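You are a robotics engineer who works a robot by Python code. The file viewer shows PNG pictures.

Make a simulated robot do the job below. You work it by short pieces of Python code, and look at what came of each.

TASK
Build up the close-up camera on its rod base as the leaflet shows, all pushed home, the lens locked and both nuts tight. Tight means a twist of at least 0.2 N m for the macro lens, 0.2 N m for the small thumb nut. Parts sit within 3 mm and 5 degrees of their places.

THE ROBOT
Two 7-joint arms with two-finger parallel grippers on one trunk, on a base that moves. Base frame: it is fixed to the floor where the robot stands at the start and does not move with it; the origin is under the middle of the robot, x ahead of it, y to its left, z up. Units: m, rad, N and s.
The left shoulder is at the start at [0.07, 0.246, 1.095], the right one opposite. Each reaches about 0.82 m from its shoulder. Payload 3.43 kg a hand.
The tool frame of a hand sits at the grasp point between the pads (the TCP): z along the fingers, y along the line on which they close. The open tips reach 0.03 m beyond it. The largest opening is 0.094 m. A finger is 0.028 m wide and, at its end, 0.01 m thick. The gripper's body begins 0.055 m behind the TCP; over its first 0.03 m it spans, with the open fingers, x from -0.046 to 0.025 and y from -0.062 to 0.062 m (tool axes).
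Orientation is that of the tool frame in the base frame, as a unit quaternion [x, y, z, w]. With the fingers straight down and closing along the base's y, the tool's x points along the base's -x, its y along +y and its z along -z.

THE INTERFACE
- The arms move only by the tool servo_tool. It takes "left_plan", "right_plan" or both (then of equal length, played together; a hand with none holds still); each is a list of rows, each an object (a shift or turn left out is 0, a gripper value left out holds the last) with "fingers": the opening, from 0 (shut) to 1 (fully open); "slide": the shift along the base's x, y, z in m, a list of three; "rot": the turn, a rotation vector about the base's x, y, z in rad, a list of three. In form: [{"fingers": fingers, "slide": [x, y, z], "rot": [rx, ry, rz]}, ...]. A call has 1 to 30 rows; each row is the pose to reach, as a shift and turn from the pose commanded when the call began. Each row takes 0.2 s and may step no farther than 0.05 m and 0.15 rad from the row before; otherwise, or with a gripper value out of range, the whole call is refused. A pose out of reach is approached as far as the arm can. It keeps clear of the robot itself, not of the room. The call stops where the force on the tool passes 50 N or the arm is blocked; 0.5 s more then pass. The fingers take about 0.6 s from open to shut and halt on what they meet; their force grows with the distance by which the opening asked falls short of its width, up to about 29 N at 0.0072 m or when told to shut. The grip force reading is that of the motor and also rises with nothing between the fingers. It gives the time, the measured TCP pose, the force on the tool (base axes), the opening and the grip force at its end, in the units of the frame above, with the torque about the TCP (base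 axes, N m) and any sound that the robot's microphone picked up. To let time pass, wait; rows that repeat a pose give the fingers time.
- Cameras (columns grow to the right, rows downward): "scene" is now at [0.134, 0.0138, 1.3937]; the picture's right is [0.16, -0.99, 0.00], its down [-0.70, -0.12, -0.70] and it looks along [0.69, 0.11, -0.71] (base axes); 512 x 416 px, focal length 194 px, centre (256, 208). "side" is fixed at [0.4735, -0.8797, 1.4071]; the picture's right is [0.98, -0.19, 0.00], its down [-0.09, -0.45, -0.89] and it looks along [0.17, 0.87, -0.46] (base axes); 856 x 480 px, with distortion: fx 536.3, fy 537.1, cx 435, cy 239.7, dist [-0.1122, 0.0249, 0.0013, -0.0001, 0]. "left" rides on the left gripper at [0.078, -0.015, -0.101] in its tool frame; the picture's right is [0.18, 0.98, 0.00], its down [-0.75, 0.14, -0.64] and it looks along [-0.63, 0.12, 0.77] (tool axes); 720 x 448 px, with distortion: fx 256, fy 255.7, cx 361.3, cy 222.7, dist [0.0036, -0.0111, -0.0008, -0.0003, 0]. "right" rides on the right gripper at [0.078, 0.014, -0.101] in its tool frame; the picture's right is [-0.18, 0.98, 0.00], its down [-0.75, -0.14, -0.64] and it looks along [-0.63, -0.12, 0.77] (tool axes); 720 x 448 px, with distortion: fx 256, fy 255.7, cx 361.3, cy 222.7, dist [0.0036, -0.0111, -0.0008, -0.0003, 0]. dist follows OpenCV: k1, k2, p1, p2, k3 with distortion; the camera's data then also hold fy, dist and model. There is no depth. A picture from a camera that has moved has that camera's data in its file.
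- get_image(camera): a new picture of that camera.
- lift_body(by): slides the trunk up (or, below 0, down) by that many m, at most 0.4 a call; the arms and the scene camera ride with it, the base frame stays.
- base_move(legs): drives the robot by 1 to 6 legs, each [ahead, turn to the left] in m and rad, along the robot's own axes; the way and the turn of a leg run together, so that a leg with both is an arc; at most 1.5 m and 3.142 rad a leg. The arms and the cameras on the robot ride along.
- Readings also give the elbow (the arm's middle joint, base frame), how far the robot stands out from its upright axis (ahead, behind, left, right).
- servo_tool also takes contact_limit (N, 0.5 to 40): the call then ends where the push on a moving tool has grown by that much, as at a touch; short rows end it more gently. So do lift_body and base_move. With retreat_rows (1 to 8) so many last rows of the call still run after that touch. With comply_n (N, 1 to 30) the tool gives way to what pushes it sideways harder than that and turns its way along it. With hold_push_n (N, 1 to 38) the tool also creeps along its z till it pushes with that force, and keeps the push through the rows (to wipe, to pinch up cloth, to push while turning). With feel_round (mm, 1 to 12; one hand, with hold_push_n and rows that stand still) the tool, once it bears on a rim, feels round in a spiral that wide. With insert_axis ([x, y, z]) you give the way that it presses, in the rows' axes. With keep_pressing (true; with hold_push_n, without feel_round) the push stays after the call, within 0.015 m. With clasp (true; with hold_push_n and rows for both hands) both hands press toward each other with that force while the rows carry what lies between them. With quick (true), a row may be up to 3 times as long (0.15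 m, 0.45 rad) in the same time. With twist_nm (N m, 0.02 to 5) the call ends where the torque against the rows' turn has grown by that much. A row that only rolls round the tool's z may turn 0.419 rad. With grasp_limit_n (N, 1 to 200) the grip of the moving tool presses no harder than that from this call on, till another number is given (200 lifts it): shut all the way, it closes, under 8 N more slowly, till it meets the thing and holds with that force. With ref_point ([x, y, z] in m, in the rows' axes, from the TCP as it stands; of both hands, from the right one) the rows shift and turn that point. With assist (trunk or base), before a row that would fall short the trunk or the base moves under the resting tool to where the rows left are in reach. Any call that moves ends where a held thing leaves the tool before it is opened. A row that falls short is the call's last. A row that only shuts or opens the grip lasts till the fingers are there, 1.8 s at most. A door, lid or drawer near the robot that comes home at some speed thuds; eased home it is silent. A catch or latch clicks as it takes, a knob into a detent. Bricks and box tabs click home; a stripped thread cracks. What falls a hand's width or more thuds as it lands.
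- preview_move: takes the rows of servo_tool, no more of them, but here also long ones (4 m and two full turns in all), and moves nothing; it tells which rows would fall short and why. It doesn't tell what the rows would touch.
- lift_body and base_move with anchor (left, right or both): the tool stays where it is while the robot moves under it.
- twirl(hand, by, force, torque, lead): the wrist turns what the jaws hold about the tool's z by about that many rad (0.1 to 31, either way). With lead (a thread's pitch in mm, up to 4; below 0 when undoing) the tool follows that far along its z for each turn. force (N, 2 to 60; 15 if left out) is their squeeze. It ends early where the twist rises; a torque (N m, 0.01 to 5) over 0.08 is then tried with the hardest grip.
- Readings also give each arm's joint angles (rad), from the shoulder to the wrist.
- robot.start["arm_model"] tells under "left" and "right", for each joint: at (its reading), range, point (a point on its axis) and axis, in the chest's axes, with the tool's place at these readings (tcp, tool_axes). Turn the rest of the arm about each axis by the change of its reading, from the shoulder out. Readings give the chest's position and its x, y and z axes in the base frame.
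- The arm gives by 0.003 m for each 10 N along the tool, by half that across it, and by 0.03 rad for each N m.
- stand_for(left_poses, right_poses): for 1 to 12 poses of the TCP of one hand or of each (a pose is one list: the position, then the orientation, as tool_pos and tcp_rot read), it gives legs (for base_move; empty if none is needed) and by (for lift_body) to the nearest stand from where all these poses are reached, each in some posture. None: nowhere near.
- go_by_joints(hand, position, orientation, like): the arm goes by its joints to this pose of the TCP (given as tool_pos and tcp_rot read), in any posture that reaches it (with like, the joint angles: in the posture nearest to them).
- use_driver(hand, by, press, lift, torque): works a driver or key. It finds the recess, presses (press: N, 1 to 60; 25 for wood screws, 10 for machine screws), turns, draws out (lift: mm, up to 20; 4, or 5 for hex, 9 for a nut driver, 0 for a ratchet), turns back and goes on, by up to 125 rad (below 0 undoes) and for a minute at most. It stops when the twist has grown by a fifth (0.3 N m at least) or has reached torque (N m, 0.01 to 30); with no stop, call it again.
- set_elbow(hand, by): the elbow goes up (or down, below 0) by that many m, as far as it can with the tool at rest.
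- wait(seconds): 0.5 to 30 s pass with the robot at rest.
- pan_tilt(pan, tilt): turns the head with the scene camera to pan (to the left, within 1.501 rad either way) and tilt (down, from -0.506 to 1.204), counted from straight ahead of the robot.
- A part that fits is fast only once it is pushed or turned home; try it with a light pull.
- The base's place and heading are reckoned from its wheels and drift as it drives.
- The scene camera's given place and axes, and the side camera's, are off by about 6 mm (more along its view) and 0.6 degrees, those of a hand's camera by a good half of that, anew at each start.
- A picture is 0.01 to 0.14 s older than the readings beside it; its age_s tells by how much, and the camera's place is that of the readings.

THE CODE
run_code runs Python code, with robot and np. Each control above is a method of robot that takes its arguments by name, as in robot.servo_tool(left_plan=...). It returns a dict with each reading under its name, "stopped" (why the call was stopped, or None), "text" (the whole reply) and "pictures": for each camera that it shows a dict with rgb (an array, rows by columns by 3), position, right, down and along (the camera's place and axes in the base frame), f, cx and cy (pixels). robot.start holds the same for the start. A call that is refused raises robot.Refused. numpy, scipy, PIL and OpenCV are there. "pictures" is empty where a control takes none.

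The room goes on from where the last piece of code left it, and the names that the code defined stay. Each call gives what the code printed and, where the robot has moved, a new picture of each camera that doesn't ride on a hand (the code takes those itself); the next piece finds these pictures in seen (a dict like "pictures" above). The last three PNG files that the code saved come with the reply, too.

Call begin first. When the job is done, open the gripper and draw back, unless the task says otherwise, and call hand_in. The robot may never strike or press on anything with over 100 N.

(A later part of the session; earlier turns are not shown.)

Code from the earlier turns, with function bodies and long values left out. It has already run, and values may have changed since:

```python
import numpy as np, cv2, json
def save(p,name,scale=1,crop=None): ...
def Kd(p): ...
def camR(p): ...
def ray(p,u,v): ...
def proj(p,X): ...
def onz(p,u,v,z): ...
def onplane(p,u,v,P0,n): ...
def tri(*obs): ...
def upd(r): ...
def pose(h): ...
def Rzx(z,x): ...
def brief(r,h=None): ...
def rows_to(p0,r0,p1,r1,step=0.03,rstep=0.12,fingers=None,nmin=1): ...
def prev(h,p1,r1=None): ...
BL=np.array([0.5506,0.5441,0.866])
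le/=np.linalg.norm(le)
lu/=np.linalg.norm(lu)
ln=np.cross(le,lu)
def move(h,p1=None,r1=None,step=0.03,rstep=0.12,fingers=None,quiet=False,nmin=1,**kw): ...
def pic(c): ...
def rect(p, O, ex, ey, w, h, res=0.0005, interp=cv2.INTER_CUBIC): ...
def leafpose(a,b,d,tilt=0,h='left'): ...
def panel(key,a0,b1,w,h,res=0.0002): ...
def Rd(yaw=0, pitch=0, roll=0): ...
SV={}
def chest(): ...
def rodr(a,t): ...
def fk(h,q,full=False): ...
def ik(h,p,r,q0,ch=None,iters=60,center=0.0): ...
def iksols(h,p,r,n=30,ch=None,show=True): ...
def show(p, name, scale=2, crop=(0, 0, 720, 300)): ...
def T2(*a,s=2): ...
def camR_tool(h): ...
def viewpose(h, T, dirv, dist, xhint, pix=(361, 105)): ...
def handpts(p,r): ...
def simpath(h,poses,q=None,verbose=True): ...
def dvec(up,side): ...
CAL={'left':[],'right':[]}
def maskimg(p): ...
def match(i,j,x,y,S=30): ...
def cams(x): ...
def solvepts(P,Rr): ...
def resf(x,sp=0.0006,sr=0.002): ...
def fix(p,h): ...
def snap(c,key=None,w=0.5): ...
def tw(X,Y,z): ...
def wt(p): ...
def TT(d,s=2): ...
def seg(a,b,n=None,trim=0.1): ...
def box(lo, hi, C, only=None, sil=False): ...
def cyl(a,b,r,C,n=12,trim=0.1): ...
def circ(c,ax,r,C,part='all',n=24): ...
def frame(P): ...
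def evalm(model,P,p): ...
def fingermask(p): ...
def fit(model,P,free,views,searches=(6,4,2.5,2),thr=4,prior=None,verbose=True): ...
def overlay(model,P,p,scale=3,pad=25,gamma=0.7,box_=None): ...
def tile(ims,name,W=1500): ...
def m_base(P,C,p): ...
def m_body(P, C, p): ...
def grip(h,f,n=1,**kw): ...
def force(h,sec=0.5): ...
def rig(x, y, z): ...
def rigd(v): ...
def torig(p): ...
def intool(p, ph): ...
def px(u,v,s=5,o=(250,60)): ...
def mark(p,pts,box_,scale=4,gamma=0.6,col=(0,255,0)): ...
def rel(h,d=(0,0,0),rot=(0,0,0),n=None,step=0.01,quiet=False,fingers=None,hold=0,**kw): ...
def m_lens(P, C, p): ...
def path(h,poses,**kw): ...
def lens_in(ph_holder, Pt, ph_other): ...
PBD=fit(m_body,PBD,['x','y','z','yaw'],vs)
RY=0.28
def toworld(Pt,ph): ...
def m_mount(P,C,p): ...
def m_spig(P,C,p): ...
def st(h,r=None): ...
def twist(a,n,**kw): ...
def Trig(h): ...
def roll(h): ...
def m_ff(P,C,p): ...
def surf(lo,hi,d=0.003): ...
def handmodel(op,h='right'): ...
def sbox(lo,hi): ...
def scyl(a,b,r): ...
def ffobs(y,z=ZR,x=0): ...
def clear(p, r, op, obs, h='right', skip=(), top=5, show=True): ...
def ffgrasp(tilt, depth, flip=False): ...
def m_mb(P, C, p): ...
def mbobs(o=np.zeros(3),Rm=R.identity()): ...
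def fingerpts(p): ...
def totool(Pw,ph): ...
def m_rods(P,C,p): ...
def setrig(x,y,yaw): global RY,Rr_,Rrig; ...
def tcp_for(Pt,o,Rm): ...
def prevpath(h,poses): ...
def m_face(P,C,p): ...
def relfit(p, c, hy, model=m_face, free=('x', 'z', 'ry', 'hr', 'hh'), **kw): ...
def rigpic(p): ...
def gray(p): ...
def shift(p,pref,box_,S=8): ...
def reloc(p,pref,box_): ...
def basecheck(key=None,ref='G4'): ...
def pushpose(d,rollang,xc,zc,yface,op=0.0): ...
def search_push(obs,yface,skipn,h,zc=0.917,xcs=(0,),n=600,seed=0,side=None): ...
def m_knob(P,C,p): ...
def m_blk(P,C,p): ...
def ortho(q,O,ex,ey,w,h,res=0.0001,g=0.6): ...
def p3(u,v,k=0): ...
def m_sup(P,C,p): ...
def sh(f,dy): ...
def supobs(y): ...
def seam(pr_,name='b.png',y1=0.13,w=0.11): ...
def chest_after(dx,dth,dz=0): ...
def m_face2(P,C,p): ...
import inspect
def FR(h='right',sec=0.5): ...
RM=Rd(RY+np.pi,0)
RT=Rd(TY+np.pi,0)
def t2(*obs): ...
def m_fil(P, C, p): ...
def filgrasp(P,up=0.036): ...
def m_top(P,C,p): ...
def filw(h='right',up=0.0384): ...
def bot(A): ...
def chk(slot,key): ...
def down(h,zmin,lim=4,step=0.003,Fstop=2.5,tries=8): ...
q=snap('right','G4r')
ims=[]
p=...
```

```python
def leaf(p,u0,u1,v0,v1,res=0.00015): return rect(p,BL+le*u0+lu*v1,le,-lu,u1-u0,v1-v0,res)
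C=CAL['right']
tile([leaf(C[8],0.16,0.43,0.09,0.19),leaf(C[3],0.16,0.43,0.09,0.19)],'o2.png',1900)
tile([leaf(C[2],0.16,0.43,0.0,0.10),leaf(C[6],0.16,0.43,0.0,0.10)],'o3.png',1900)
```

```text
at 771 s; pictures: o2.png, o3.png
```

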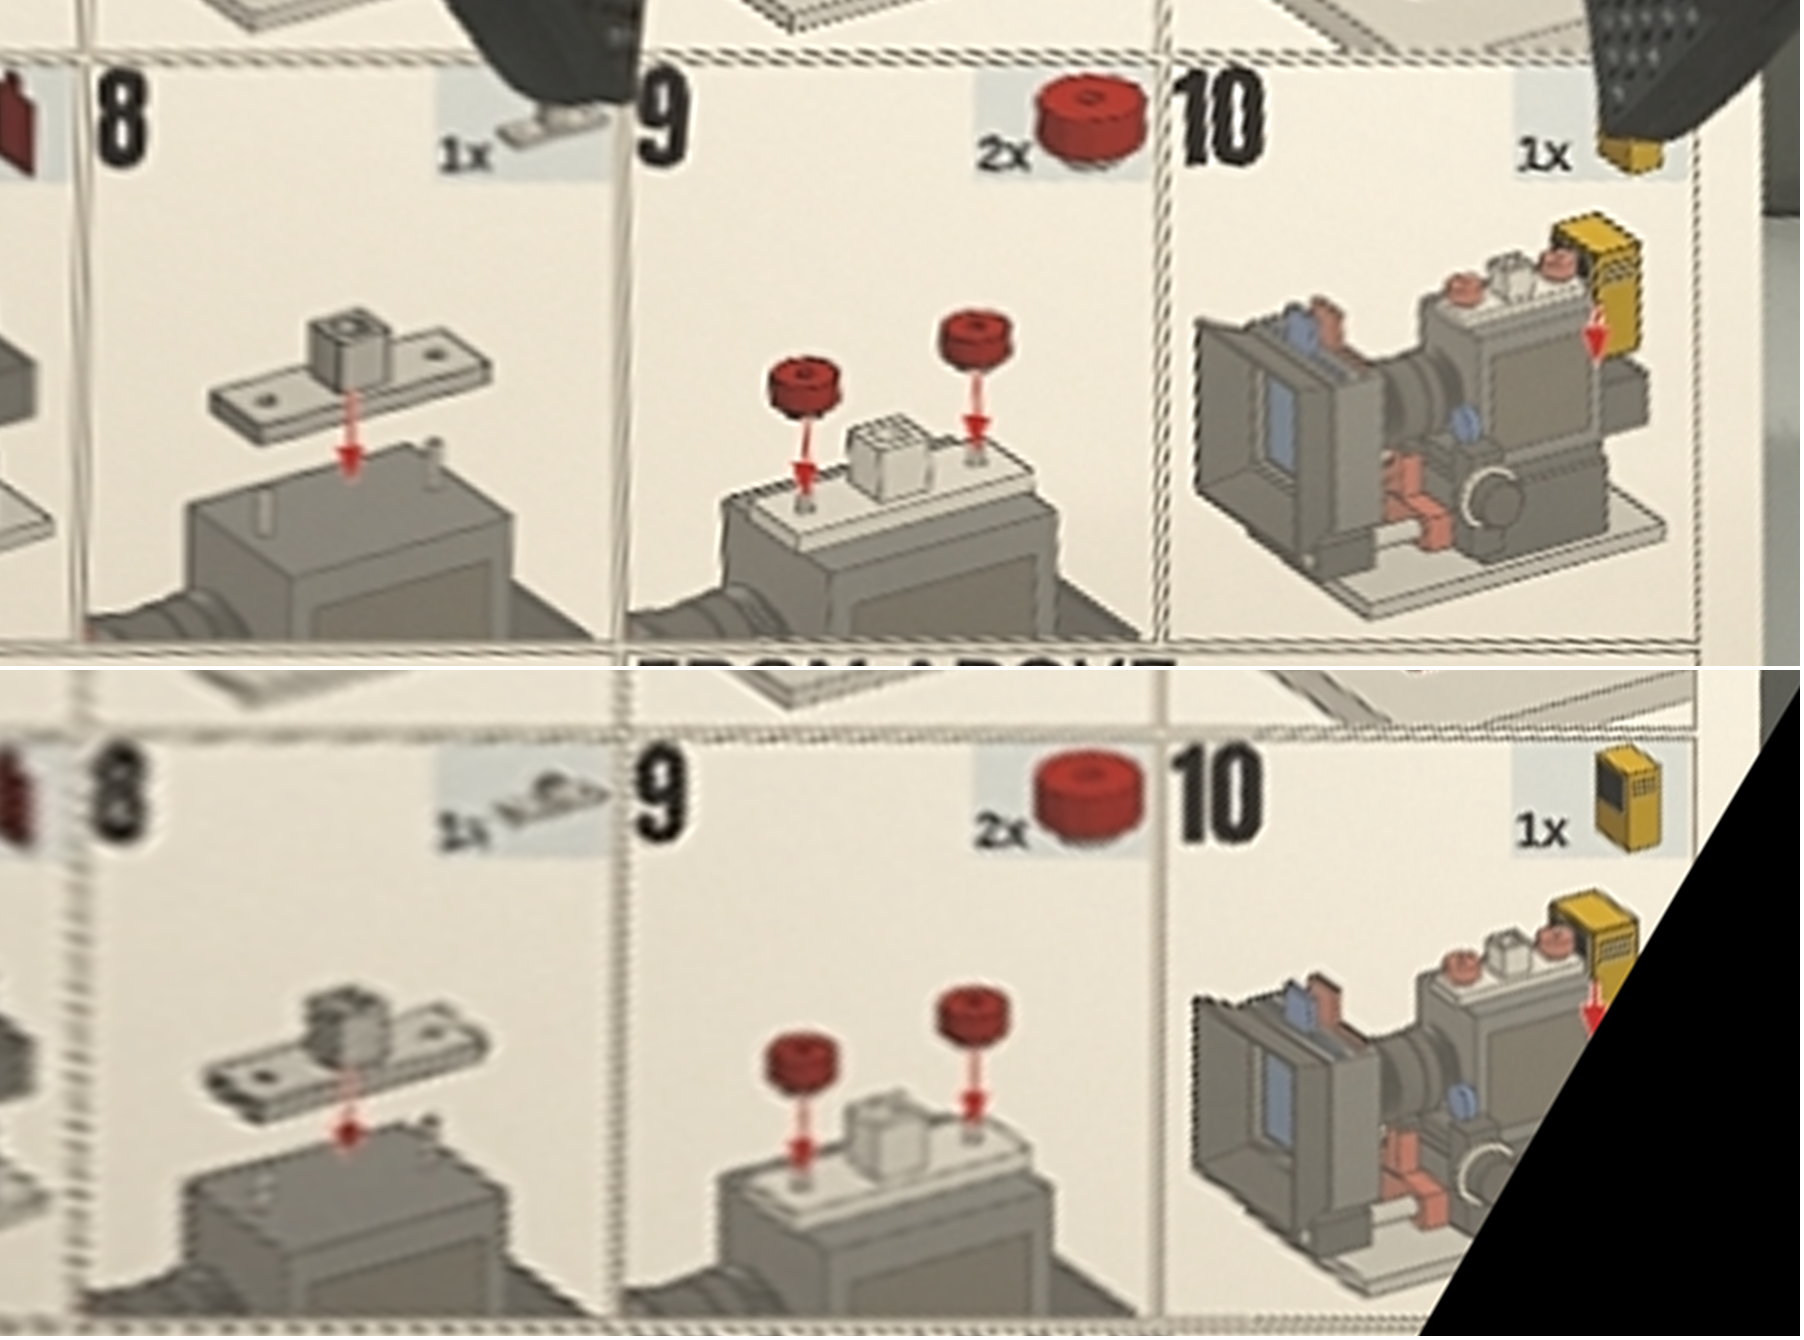

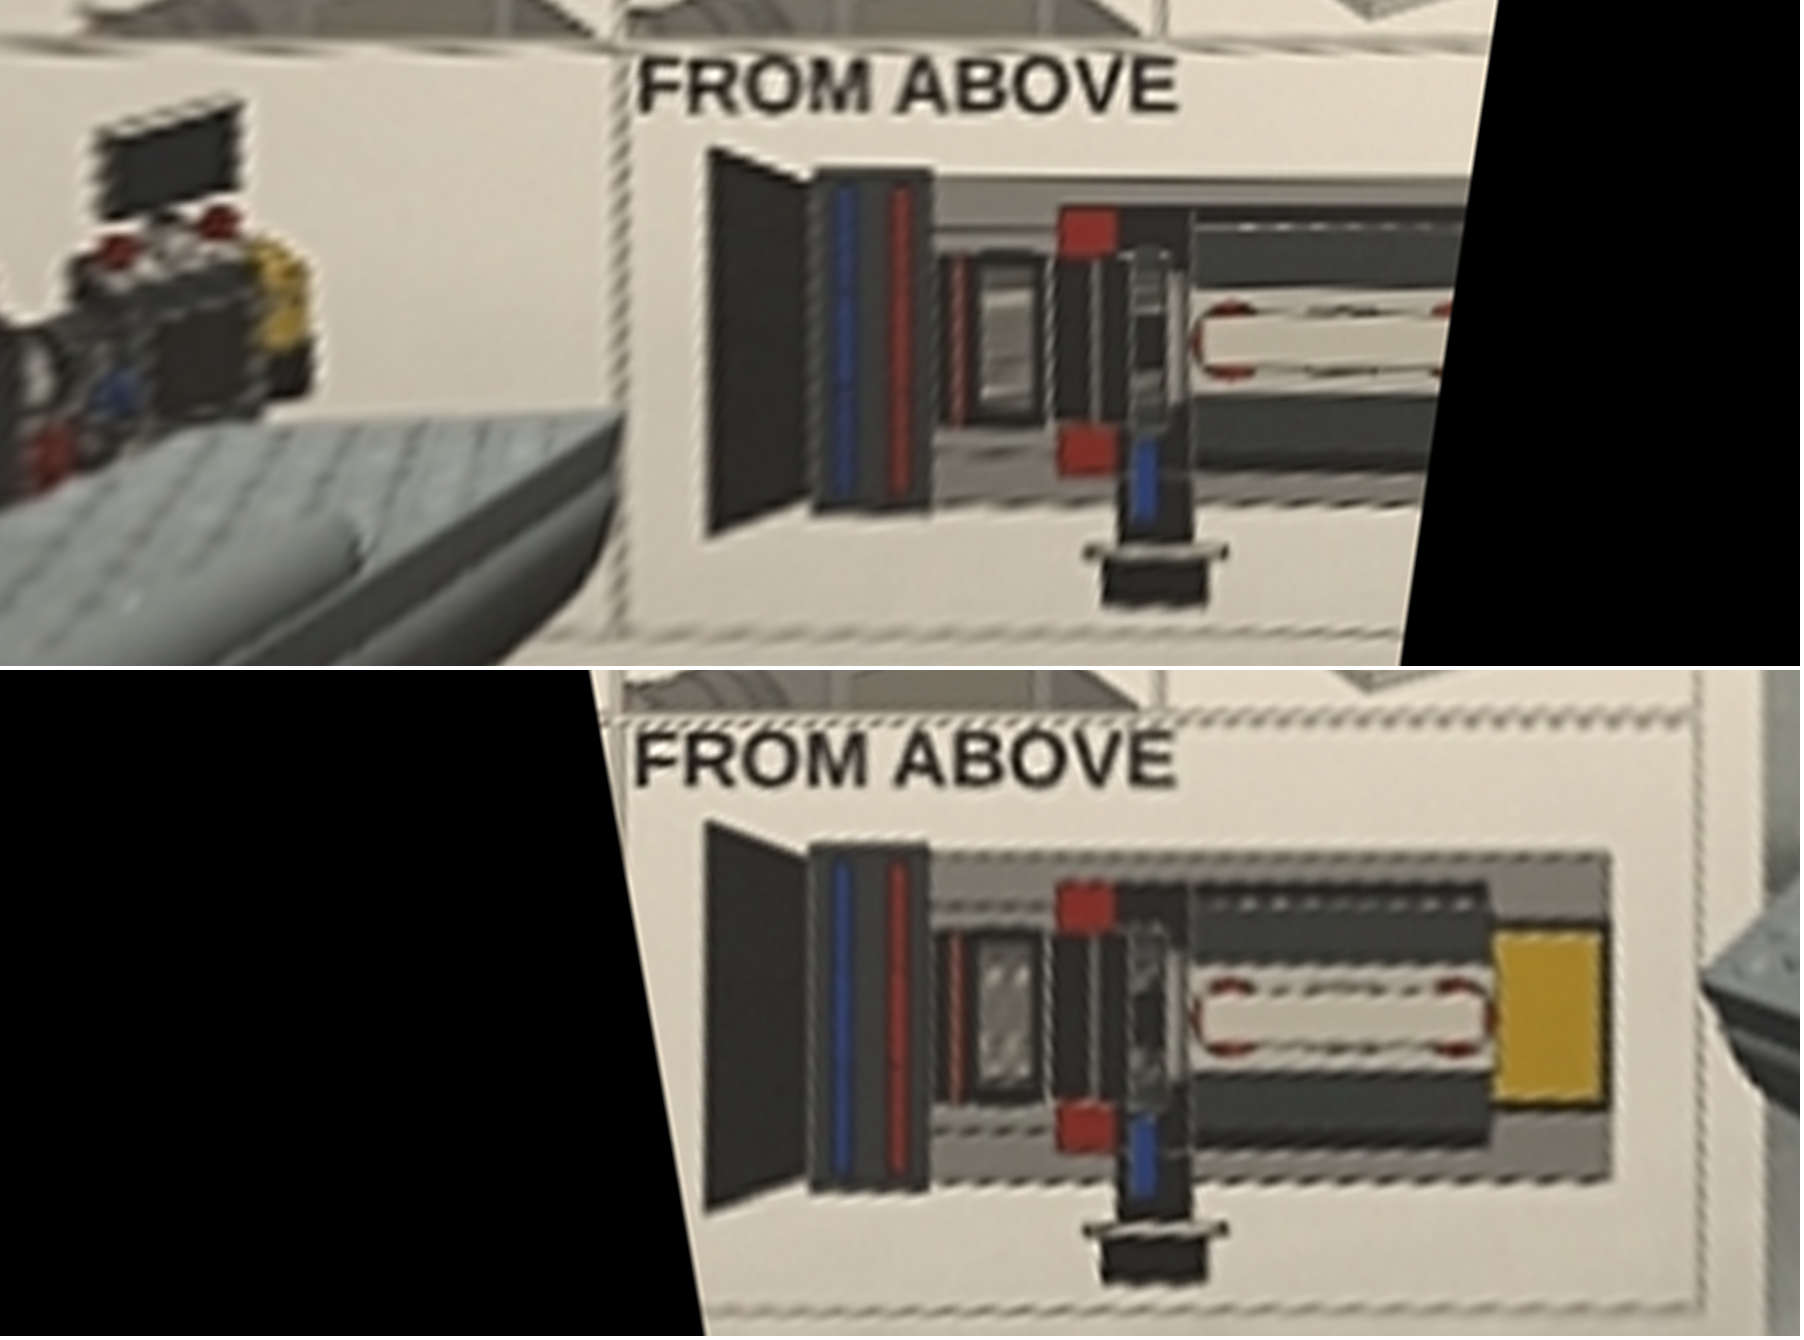

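```python
move('right',rig(0,0.15,1.16),RM,quiet=True,fingers=0.6)
move('right',rig(0.0,0.06,1.14),RM,quiet=True); snap('right','B3')
move('right',rig(0.01,-0.02,1.125),RM,quiet=True); snap('right','B4')
move('right',rig(0.0,-0.10,1.125),RM,quiet=True); snap('right','B5')
move('right',tw(0.64,-0.22,1.10),RT,quiet=True)
move('right',tw(0.655,-0.19,1.03),RT,quiet=True); snap('right','U1')
move('right',tw(0.665,-0.25,1.02),RT,quiet=True); snap('right','U2')
st('right')
save(SV['U1'],'t1.png',2); save(SV['U2'],'t2.png',2)
tile([SV[k]['rgb'][:300] for k in('B1','B2','B3','B4','B5')],'b.png',1500)
```

```text
right rig [ 0.1622 -0.2086  1.0205] z [-0.002  0.002 -1.   ] x [ 0.998  0.068 -0.002] F [-0.4 -0.2 -0.1] T [ 0.    0.   -0.03] op 0.0566
at 782 s; pictures: scene, side, t1.png, t2.png, b.png
```

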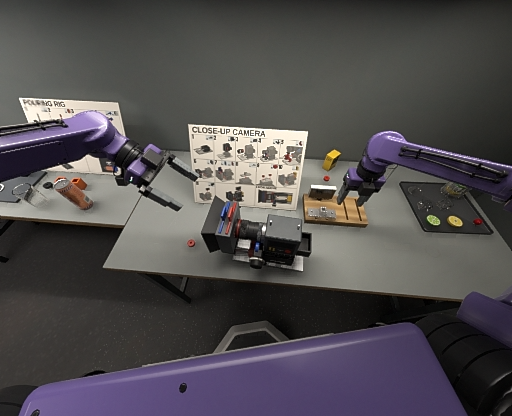

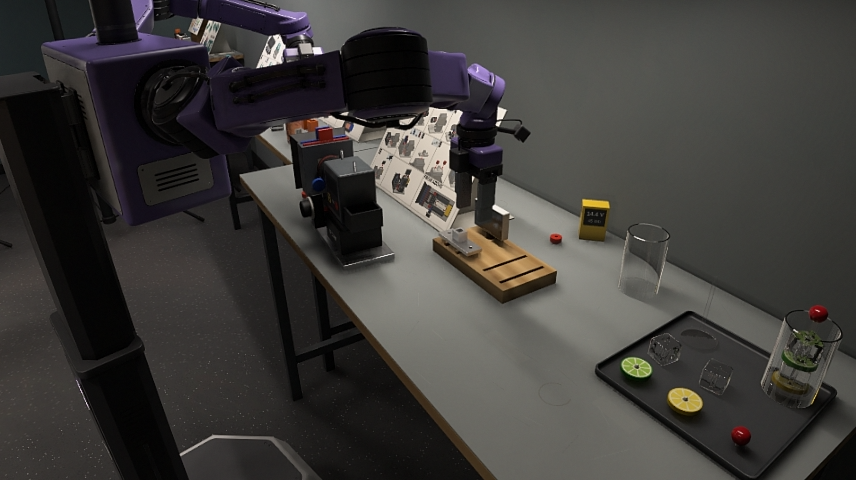

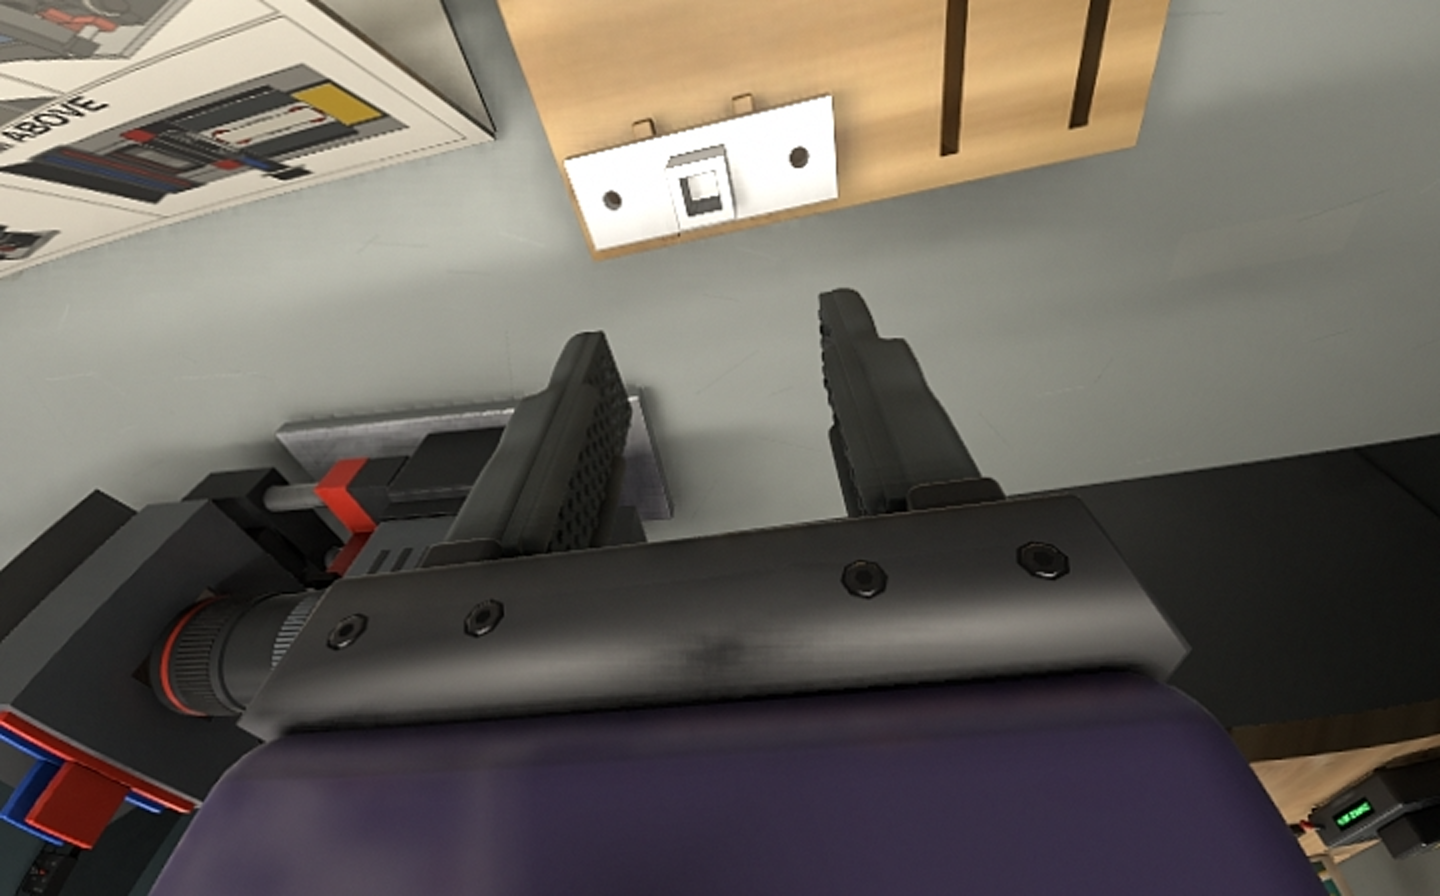

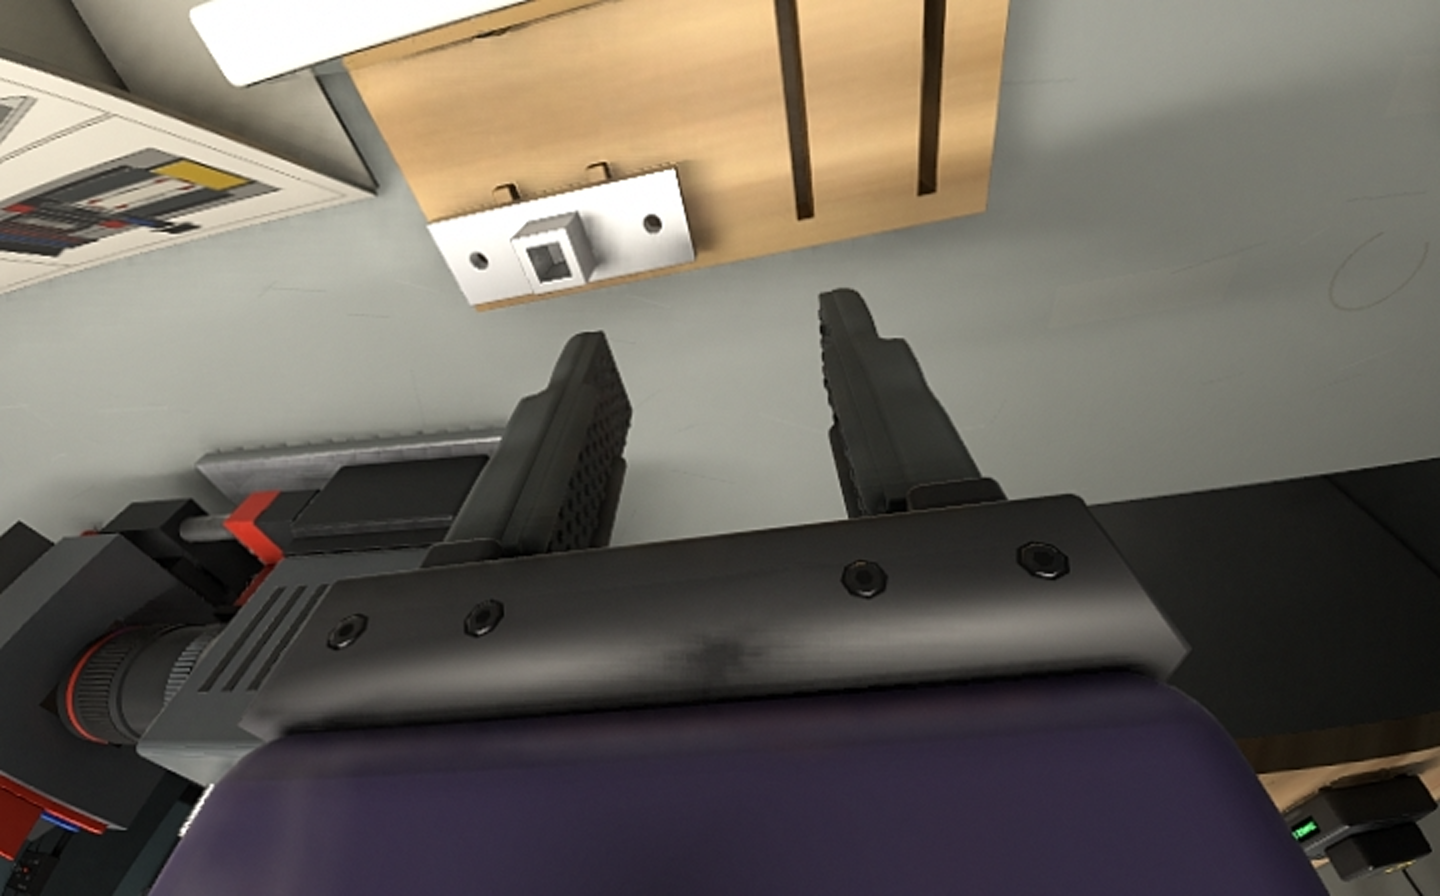

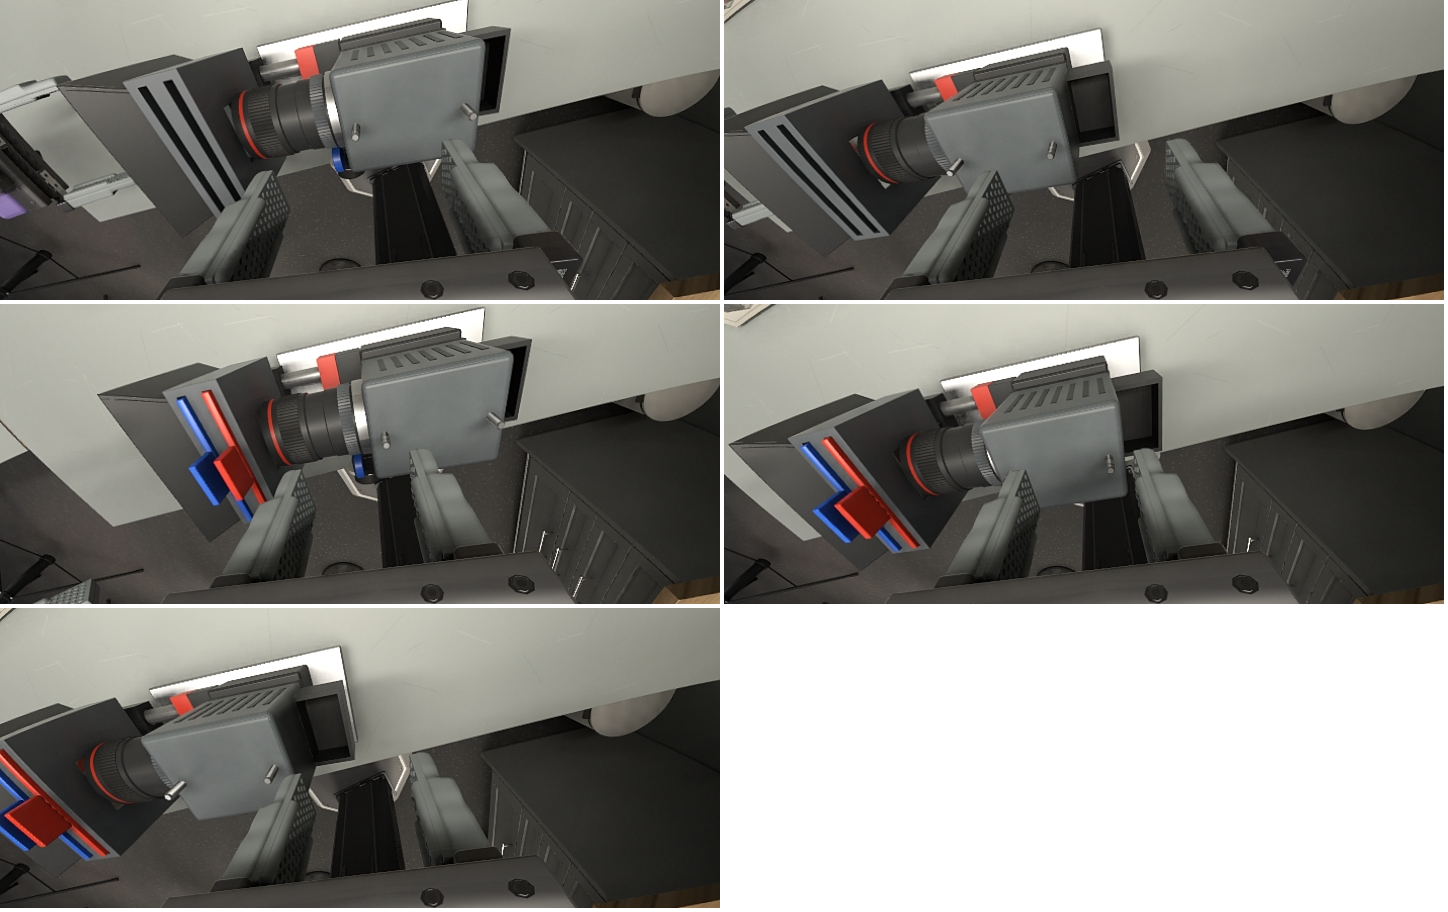

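```python
print(PBD)
h1,e1=t2(('U1',612,200),('U2',479,260),('T1',609,260),('T4',608,319)); h2,e2=t2(('U1',798,157),('U2',652,223),('T1',739,232),('T4',728,296))
print(wt(h1),wt(h2),e1,e2,np.linalg.norm(h1-h2))
s,e=t2(('U1',701,193),('U2',548,263),('T1',669,260),('T4',663,323)); print('socket top',wt(s),e)
def m_pl(P,C,p):
    # origin: centre of plate top; y along the length
    one=lambda n:(np.ones(n,bool),)
    a,b,q_,k,h=P['a'],P['b'],P['q'],P['k'],P['h']
    L=[seg([a,-b,0],[a,b,0],n=16)+one(16),seg([-a,-b,0],[a,-b,0])+one(12),seg([-a,b,0],[a,b,0])+one(12),seg([-a,-b,0],[-a,-0.028,0],n=5)+one(5),seg([-a,b,0],[-a,0.028,0],n=5)+one(5)]
    for s in(-1,1): L+=circ([0,s*P['ss'],0],[0,0,1],P['hr'],C,n=12)
    if not P.get('held'):
        for r_ in(q_,k):
            L+=[seg([x0*r_,y0*r_,h],[x1*r_,y1*r_,h],n=6,trim=0.2)+one(6) for x0,y0,x1,y1 in[(-1,-1,1,-1),(1,-1,1,1),(1,1,-1,1),(-1,1,-1,-1)]]
    return L
o=(h1+h2)/2; d=h1-h2
PP=dict(x=o[0],y=o[1],z=o[2],yaw=np.arctan2(d[1],d[0])-np.pi/2,rx=0,ry=0,a=0.019,b=0.053,q=0.011,k=0.0065,h=s[2]-o[2],ss=0.038,hr=0.0038)
PP=fit(m_pl,PP,['x','y','z','yaw','a','b','q','k','h','ss','hr'],[SV[k] for k in('U1','U2','T1','T4','T2')],searches=(3,2,1.5))
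print(wt(frame(PP)[0]))
def m_studs(P,C,p):
    L=[]
    for s in(-1,1):
        L+=cyl([0,s*P['ss'],0.002],[0,s*P['ss'],P['sz']-0.001],P['sr'],C,n=8)
        L+=circ([0,s*P['ss'],P['sz']],[0,0,1],0.0022,C,n=8)
    return L
o=rig(0,0.0035,1.045); PS=dict(x=o[0],y=o[1],z=o[2],yaw=RY,rx=0,ry=0,ss=0.038,sz=0.02,sr=0.003)
VB=[SV[k] for k in('B1','B2','B3','B5','R9','R8')]
PS=fit(m_studs,PS,['x','y','z','yaw','ss'],VB,searches=(3,2,1.5)); print(torig(frame(PS)[0]))
tile([overlay(m_pl,PP,SV[k],scale=4) for k in('U1','U2')]+[overlay(m_studs,PS,v,scale=4,pad=10) for v in VB],'o.png',1900)
```

```text
{'x': np.float64(0.496733448635014), 'y': np.float64(0.14559177043435398), 'z': np.float64(1.0434969771769405), 'yaw': np.float64(0.27654541206614364), 'hx': np.float64(0.03704184598033713), 'hy': np.float64(0.048907263722638275), 'h': 0.115, 'ss': np.float64(0.03816643273319393), 'sz': np.float64(0.0213242922212292), 'my': 0.06, 'mz': -0.051, 'mro': 0.032, 'mri': 0.0222}
[ 0.6795 -0.1479  0.903 ] [ 0.6815 -0.2246  0.9041] [0.6, 0.2, 1.2, 0.7] [0.5, 0.4, 1.2, 1.1] 0.07672157270708684
socket top [ 0.6808 -0.1862  0.926 ] [0.3, 0.5, 1.1, 0.9]
n [118, 122, 119, 118, 108] mad 0.28 x=0.7035(0.1) y=0.0513(0.1) z=0.9039(0.3) yaw=0.3639(1.3) a=0.0178(0.1) b=0.0524(0.1) q=0.0106(0.1) k=0.0067(0.1) h=0.0223(0.2) ss=0.0383(0.1) hr=0.0034(0.1)
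[ 0.6804 -0.1862  0.9039]
n [38, 40, 42, 43, 31, 44] mad 0.45 x=0.4969(0.1) y=0.1446(0.1) z=1.0453(0.1) yaw=0.2744(1.4) ss=0.0377(0.1)
[-0.0004  0.002   1.0453]
at 782 s; pictures: o.png
```

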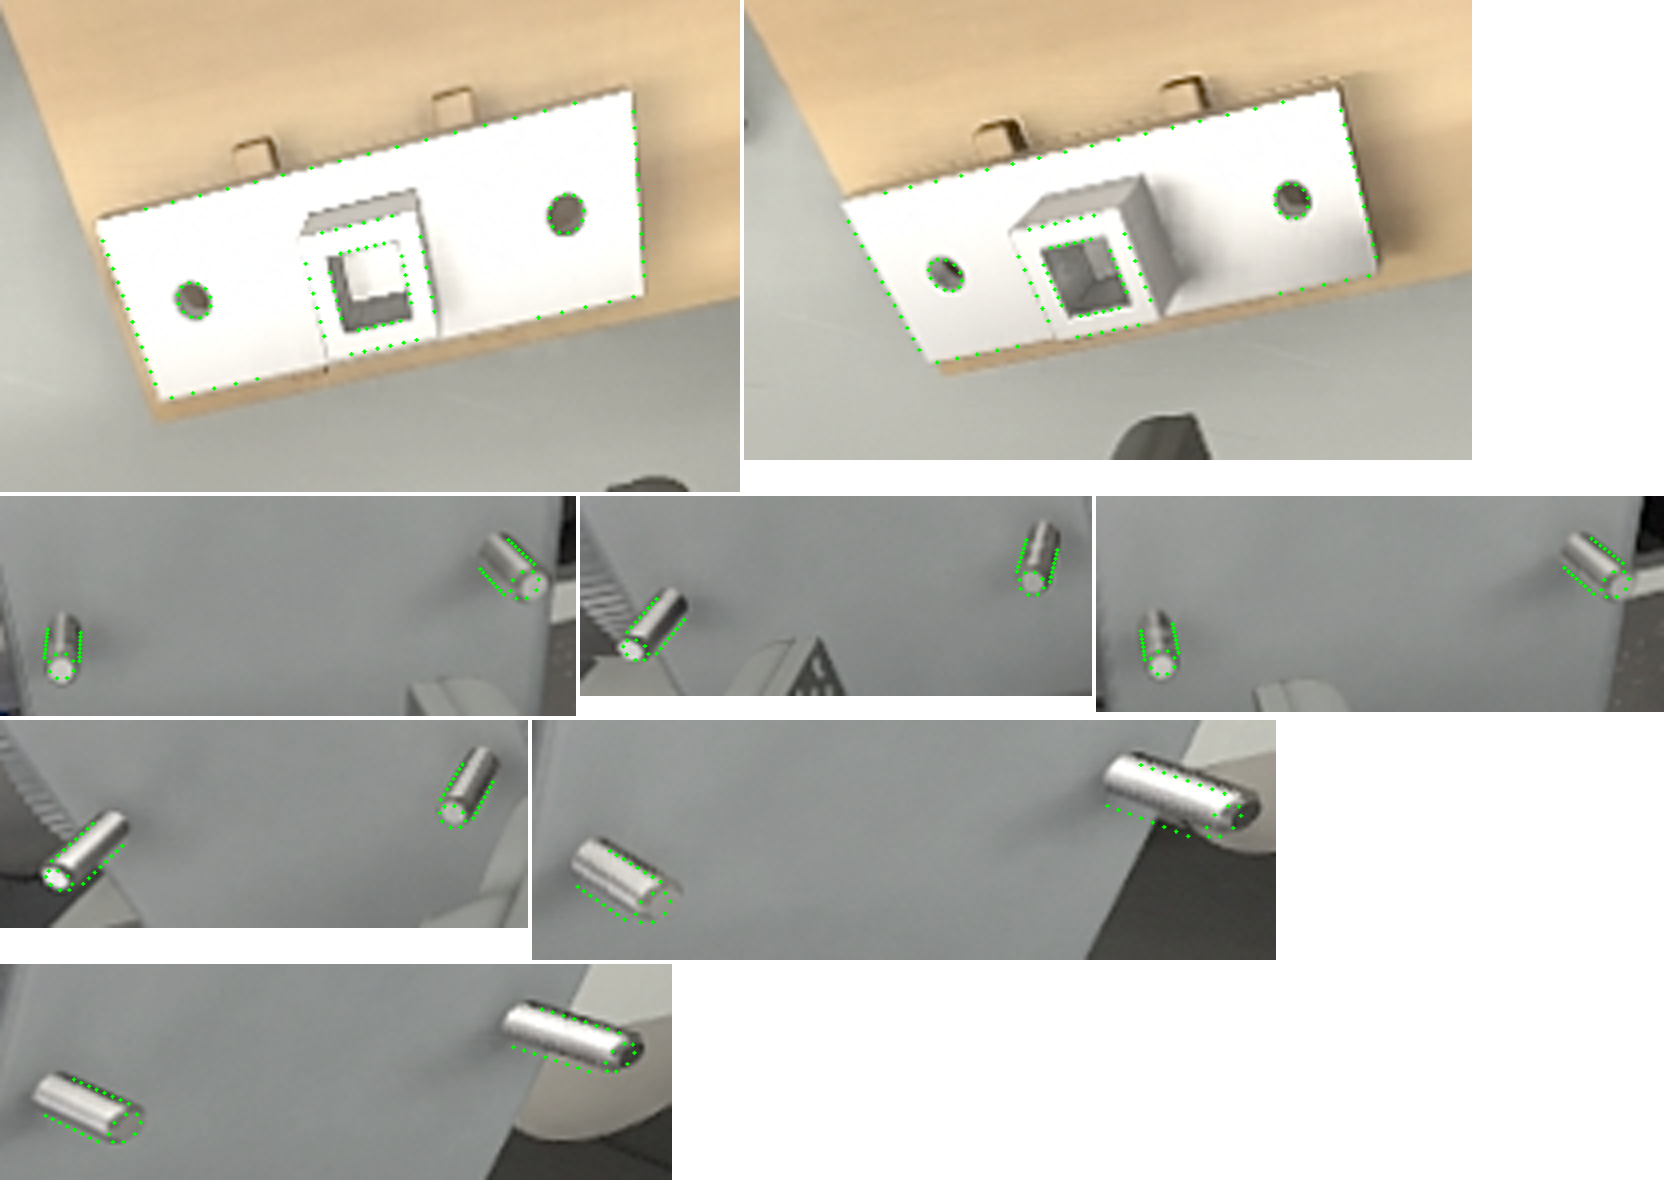

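```python
mc={}
for k,o_ in {'a':[('T1',487,102),('T2',214,225),('T3',353,243),('T4',498,203)],'b':[('T1',726,38),('T2',399,175),('T3',561,192),('T4',711,151)],'c':[('T1',732,92),('T2',418,215),('T3',576,234),('T4',716,192)],'d':[('T1',505,149),('T2',238,260),('T3',378,281),('T4',514,241)]}.items():
    X,e=t2(*o_); mc[k]=X; print(k,wt(X),e)
o,Rp=frame(PP); rg=Rd(PP['yaw']+np.pi,0); pg=o+[0,0,0.033]
print(prevpath('right',[(pg+[0,0,0.05],rg),(pg,rg)]))
move('right',pg+[0,0,0.06],rg,fingers=0.45,quiet=True)
move('right',pg+[0,0,0.025],rg,step=0.008,quiet=True)
q=snap('right','U3')
P=fit(m_pl,PP,['x','y','yaw'],[q],searches=(3,2,1.5)); print(q['tq'].inv().apply(frame(P)[0]-q['tp']))
tile([overlay(m_pl,P,q,scale=4,pad=50)],'o.png',1900)
```

```text
a [ 0.7657 -0.1392  0.964 ] [0.7, 1.2, 1.0, 0.6]
b [ 0.7681 -0.233   0.9635] [0.8, 1.0, 0.9, 0.7]
c [ 0.7519 -0.2323  0.9631] [0.9, 1.0, 0.7, 1.2]
d [ 0.7496 -0.1395  0.9649] [0.5, 0.9, 0.9, 0.8]
every row is in reach
every row is in reach
n [77] mad 0.24 x=0.7038(0.1) y=0.0510(0.1) yaw=0.3637(2.9)
[ 0.     -0.001   0.0573]
at 786 s; pictures: scene, side, o.png
```

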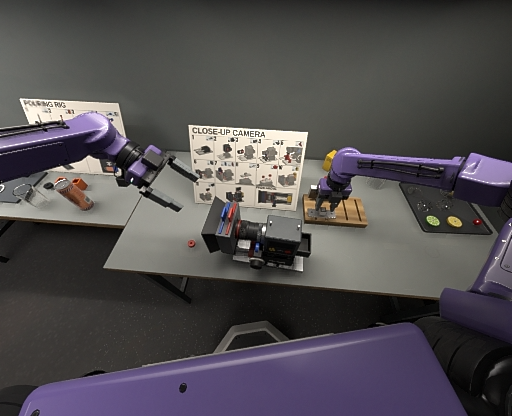

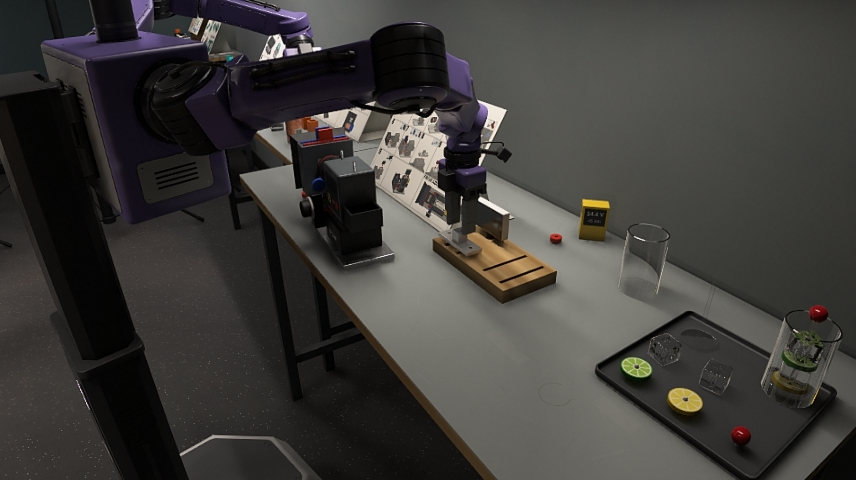

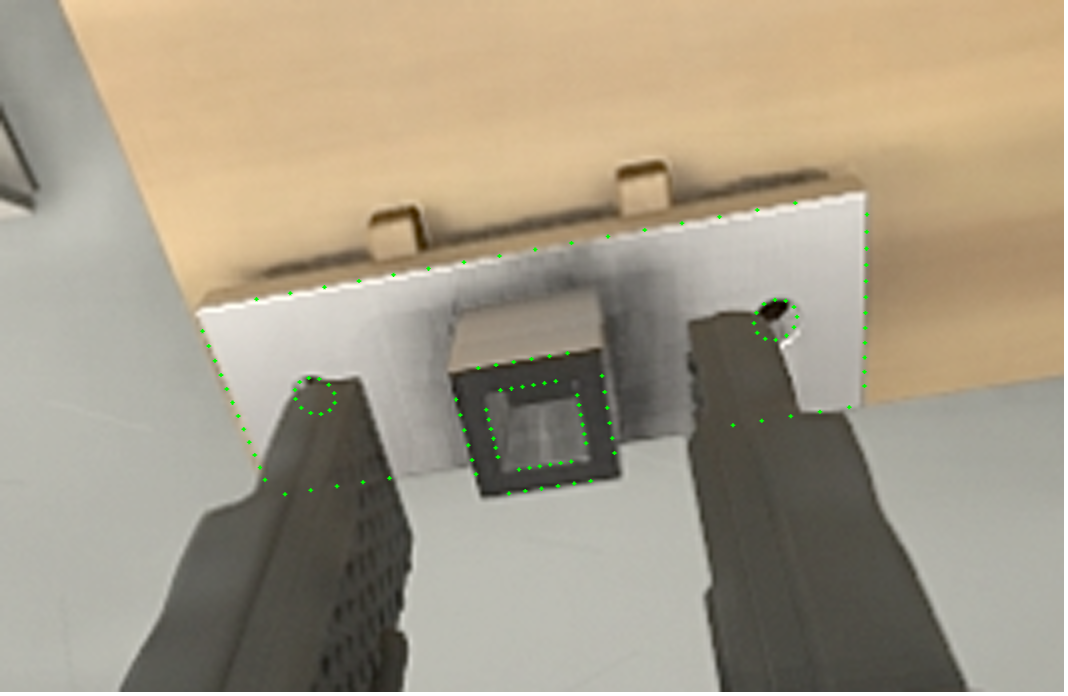

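```python
move('right',pg+rg.apply([0,-0.0005,-0.0005]),rg,step=0.005,quiet=True,contact_limit=6); st('right')
grip('right',0.30); grip('right',0.0); st('right')
rel('right',[0,0,0.04],step=0.005,quiet=True,contact_limit=8); st('right')
q=snap('right','U4')
P0=dict(PP); P0['z']+=0.04; P0['held']=1
P=fit(m_pl,P0,['x','y','z','yaw'],[q],searches=(4,3,2,1.5)); PPt=totool(P,q); print(frame(PPt)[0],(frame(PPt)[1]*Rd(np.pi,0)).as_rotvec())
tile([overlay(m_pl,P,q,scale=5,pad=30)],'o.png',1900)
```

```text
right rig [ 0.1729 -0.1425  0.9384] z [ 0.  0. -1.] x [0.997 0.082 0.   ] F [ 0.5 -0.3 -1. ] T [0. 0. 0.] op 0.0425
 right rig [ 0.1732 -0.1427  0.9382] z [ 0.  0. -1.] x [0.997 0.082 0.   ] F [-0.   0.2  0.4] T [0.05 0.01 0.  ] op 0.0217
 right rig [ 0.1714 -0.1434  0.9774] z [ 0.  0. -1.] x [0.997 0.082 0.   ] F [ 0.3  0.  -1.7] T [-0.04  0.01 -0.02] op 0.0217
n [46] mad 0.29 x=0.7020(0.1) y=0.0521(0.1) z=0.9432(0.2) yaw=0.3620(3.1)
[-0.0003 -0.0002  0.0345] [ 0.0013  0.0001 -0.0021]
at 791 s; pictures: scene, side, o.png
```

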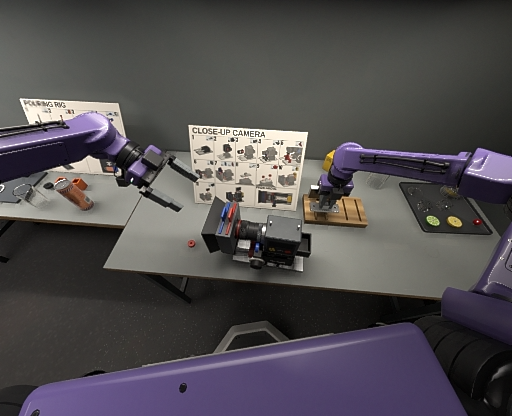

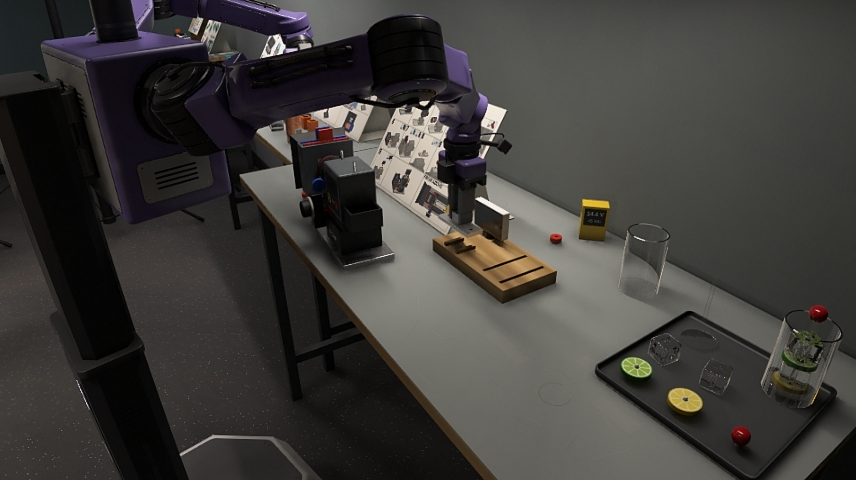

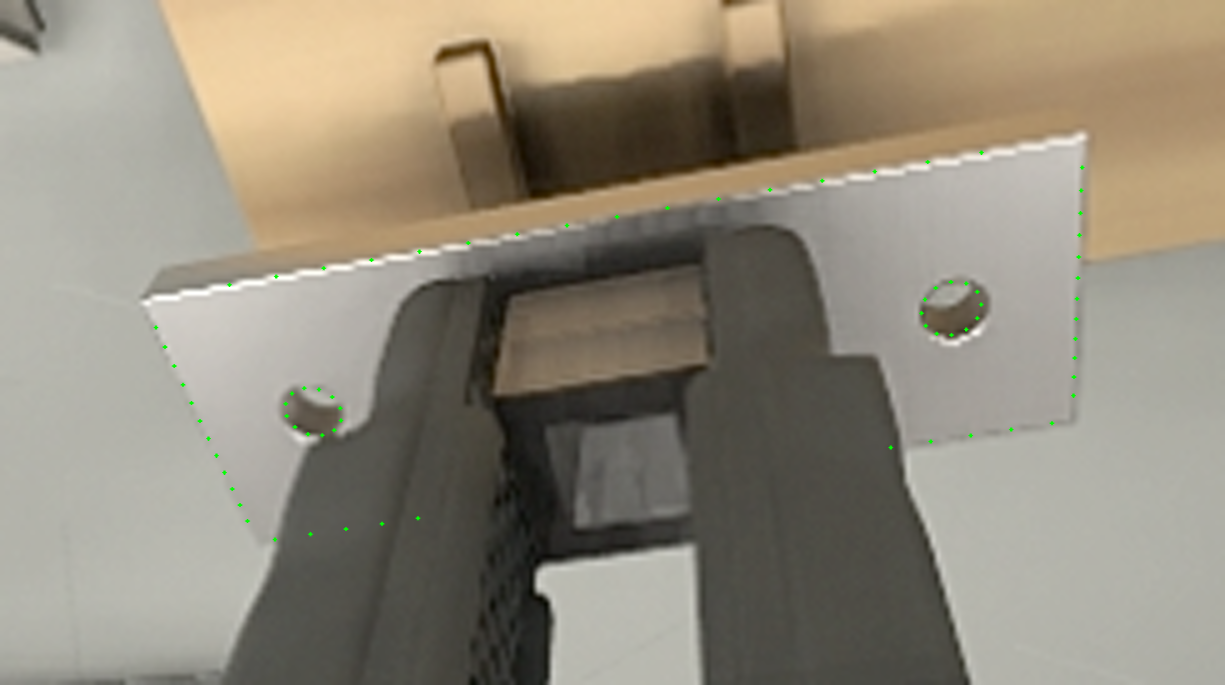

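```python
p0,r0=pose('right')
move('right',tw(0.66,-0.21,1.07),RT,step=0.02,quiet=True)
path('right',[(tw(0.6,-0.2,1.15),RT),(rig(-0.03,-0.05,1.15),RM),(rig(-0.035,0.002,1.15),RM)])
q1=snap('right','V1')
move('right',rig(-0.032,0.002,1.116),RM,step=0.006,quiet=True,contact_limit=5); q2=snap('right','V2'); st('right')
PS2=fit(m_studs,PS,['x','y','yaw'],[q2],searches=(3,2,1.5)); print(torig(frame(PS2)[0]))
PS3=fit(m_studs,PS,['x','y','yaw'],[q1],searches=(3,2,1.5)); print(torig(frame(PS3)[0]))
tile([overlay(m_studs,PS2,q2,scale=6,pad=35),overlay(m_studs,PS3,q1,scale=6,pad=35)],'o.png',1900)
```

```text
t=797.7 stop=None
  right p=[0.4637, 0.1351, 1.1484] q=[0.99, 0.14, 0.002, 0.001] F=[1.0, 0.9, -1.4] T=[0.0, -0.02, 0.04] op=0.0217 g=28.3 j=[2.557, 0.698, 0.956, 2.238, -0.489, -1.506, -1.196]
  >> right joints allow a turn about the tool's z of: [4.712, -2.967]
   elbow [0.5122, -0.1862, 1.4231] rig [-0.0349  0.002   1.1484]
 right rig [-0.0319  0.0006  1.1156] z [ 0.004 -0.003 -1.   ] x [1.    0.003 0.004] F [-0.7  0.4 -0.3] T [0.01 0.02 0.  ] op 0.0217
n [39] mad 0.30 x=0.4960(0.1) y=0.1453(0.1) yaw=0.2718(3.8)
[-0.001   0.0029  1.0453]
n [36] mad 0.33 x=0.4972(0.1) y=0.1454(0.1) yaw=0.2687(3.7)
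[0.0002 0.0026 1.0453]
at 801 s; pictures: scene, side, o.png
```

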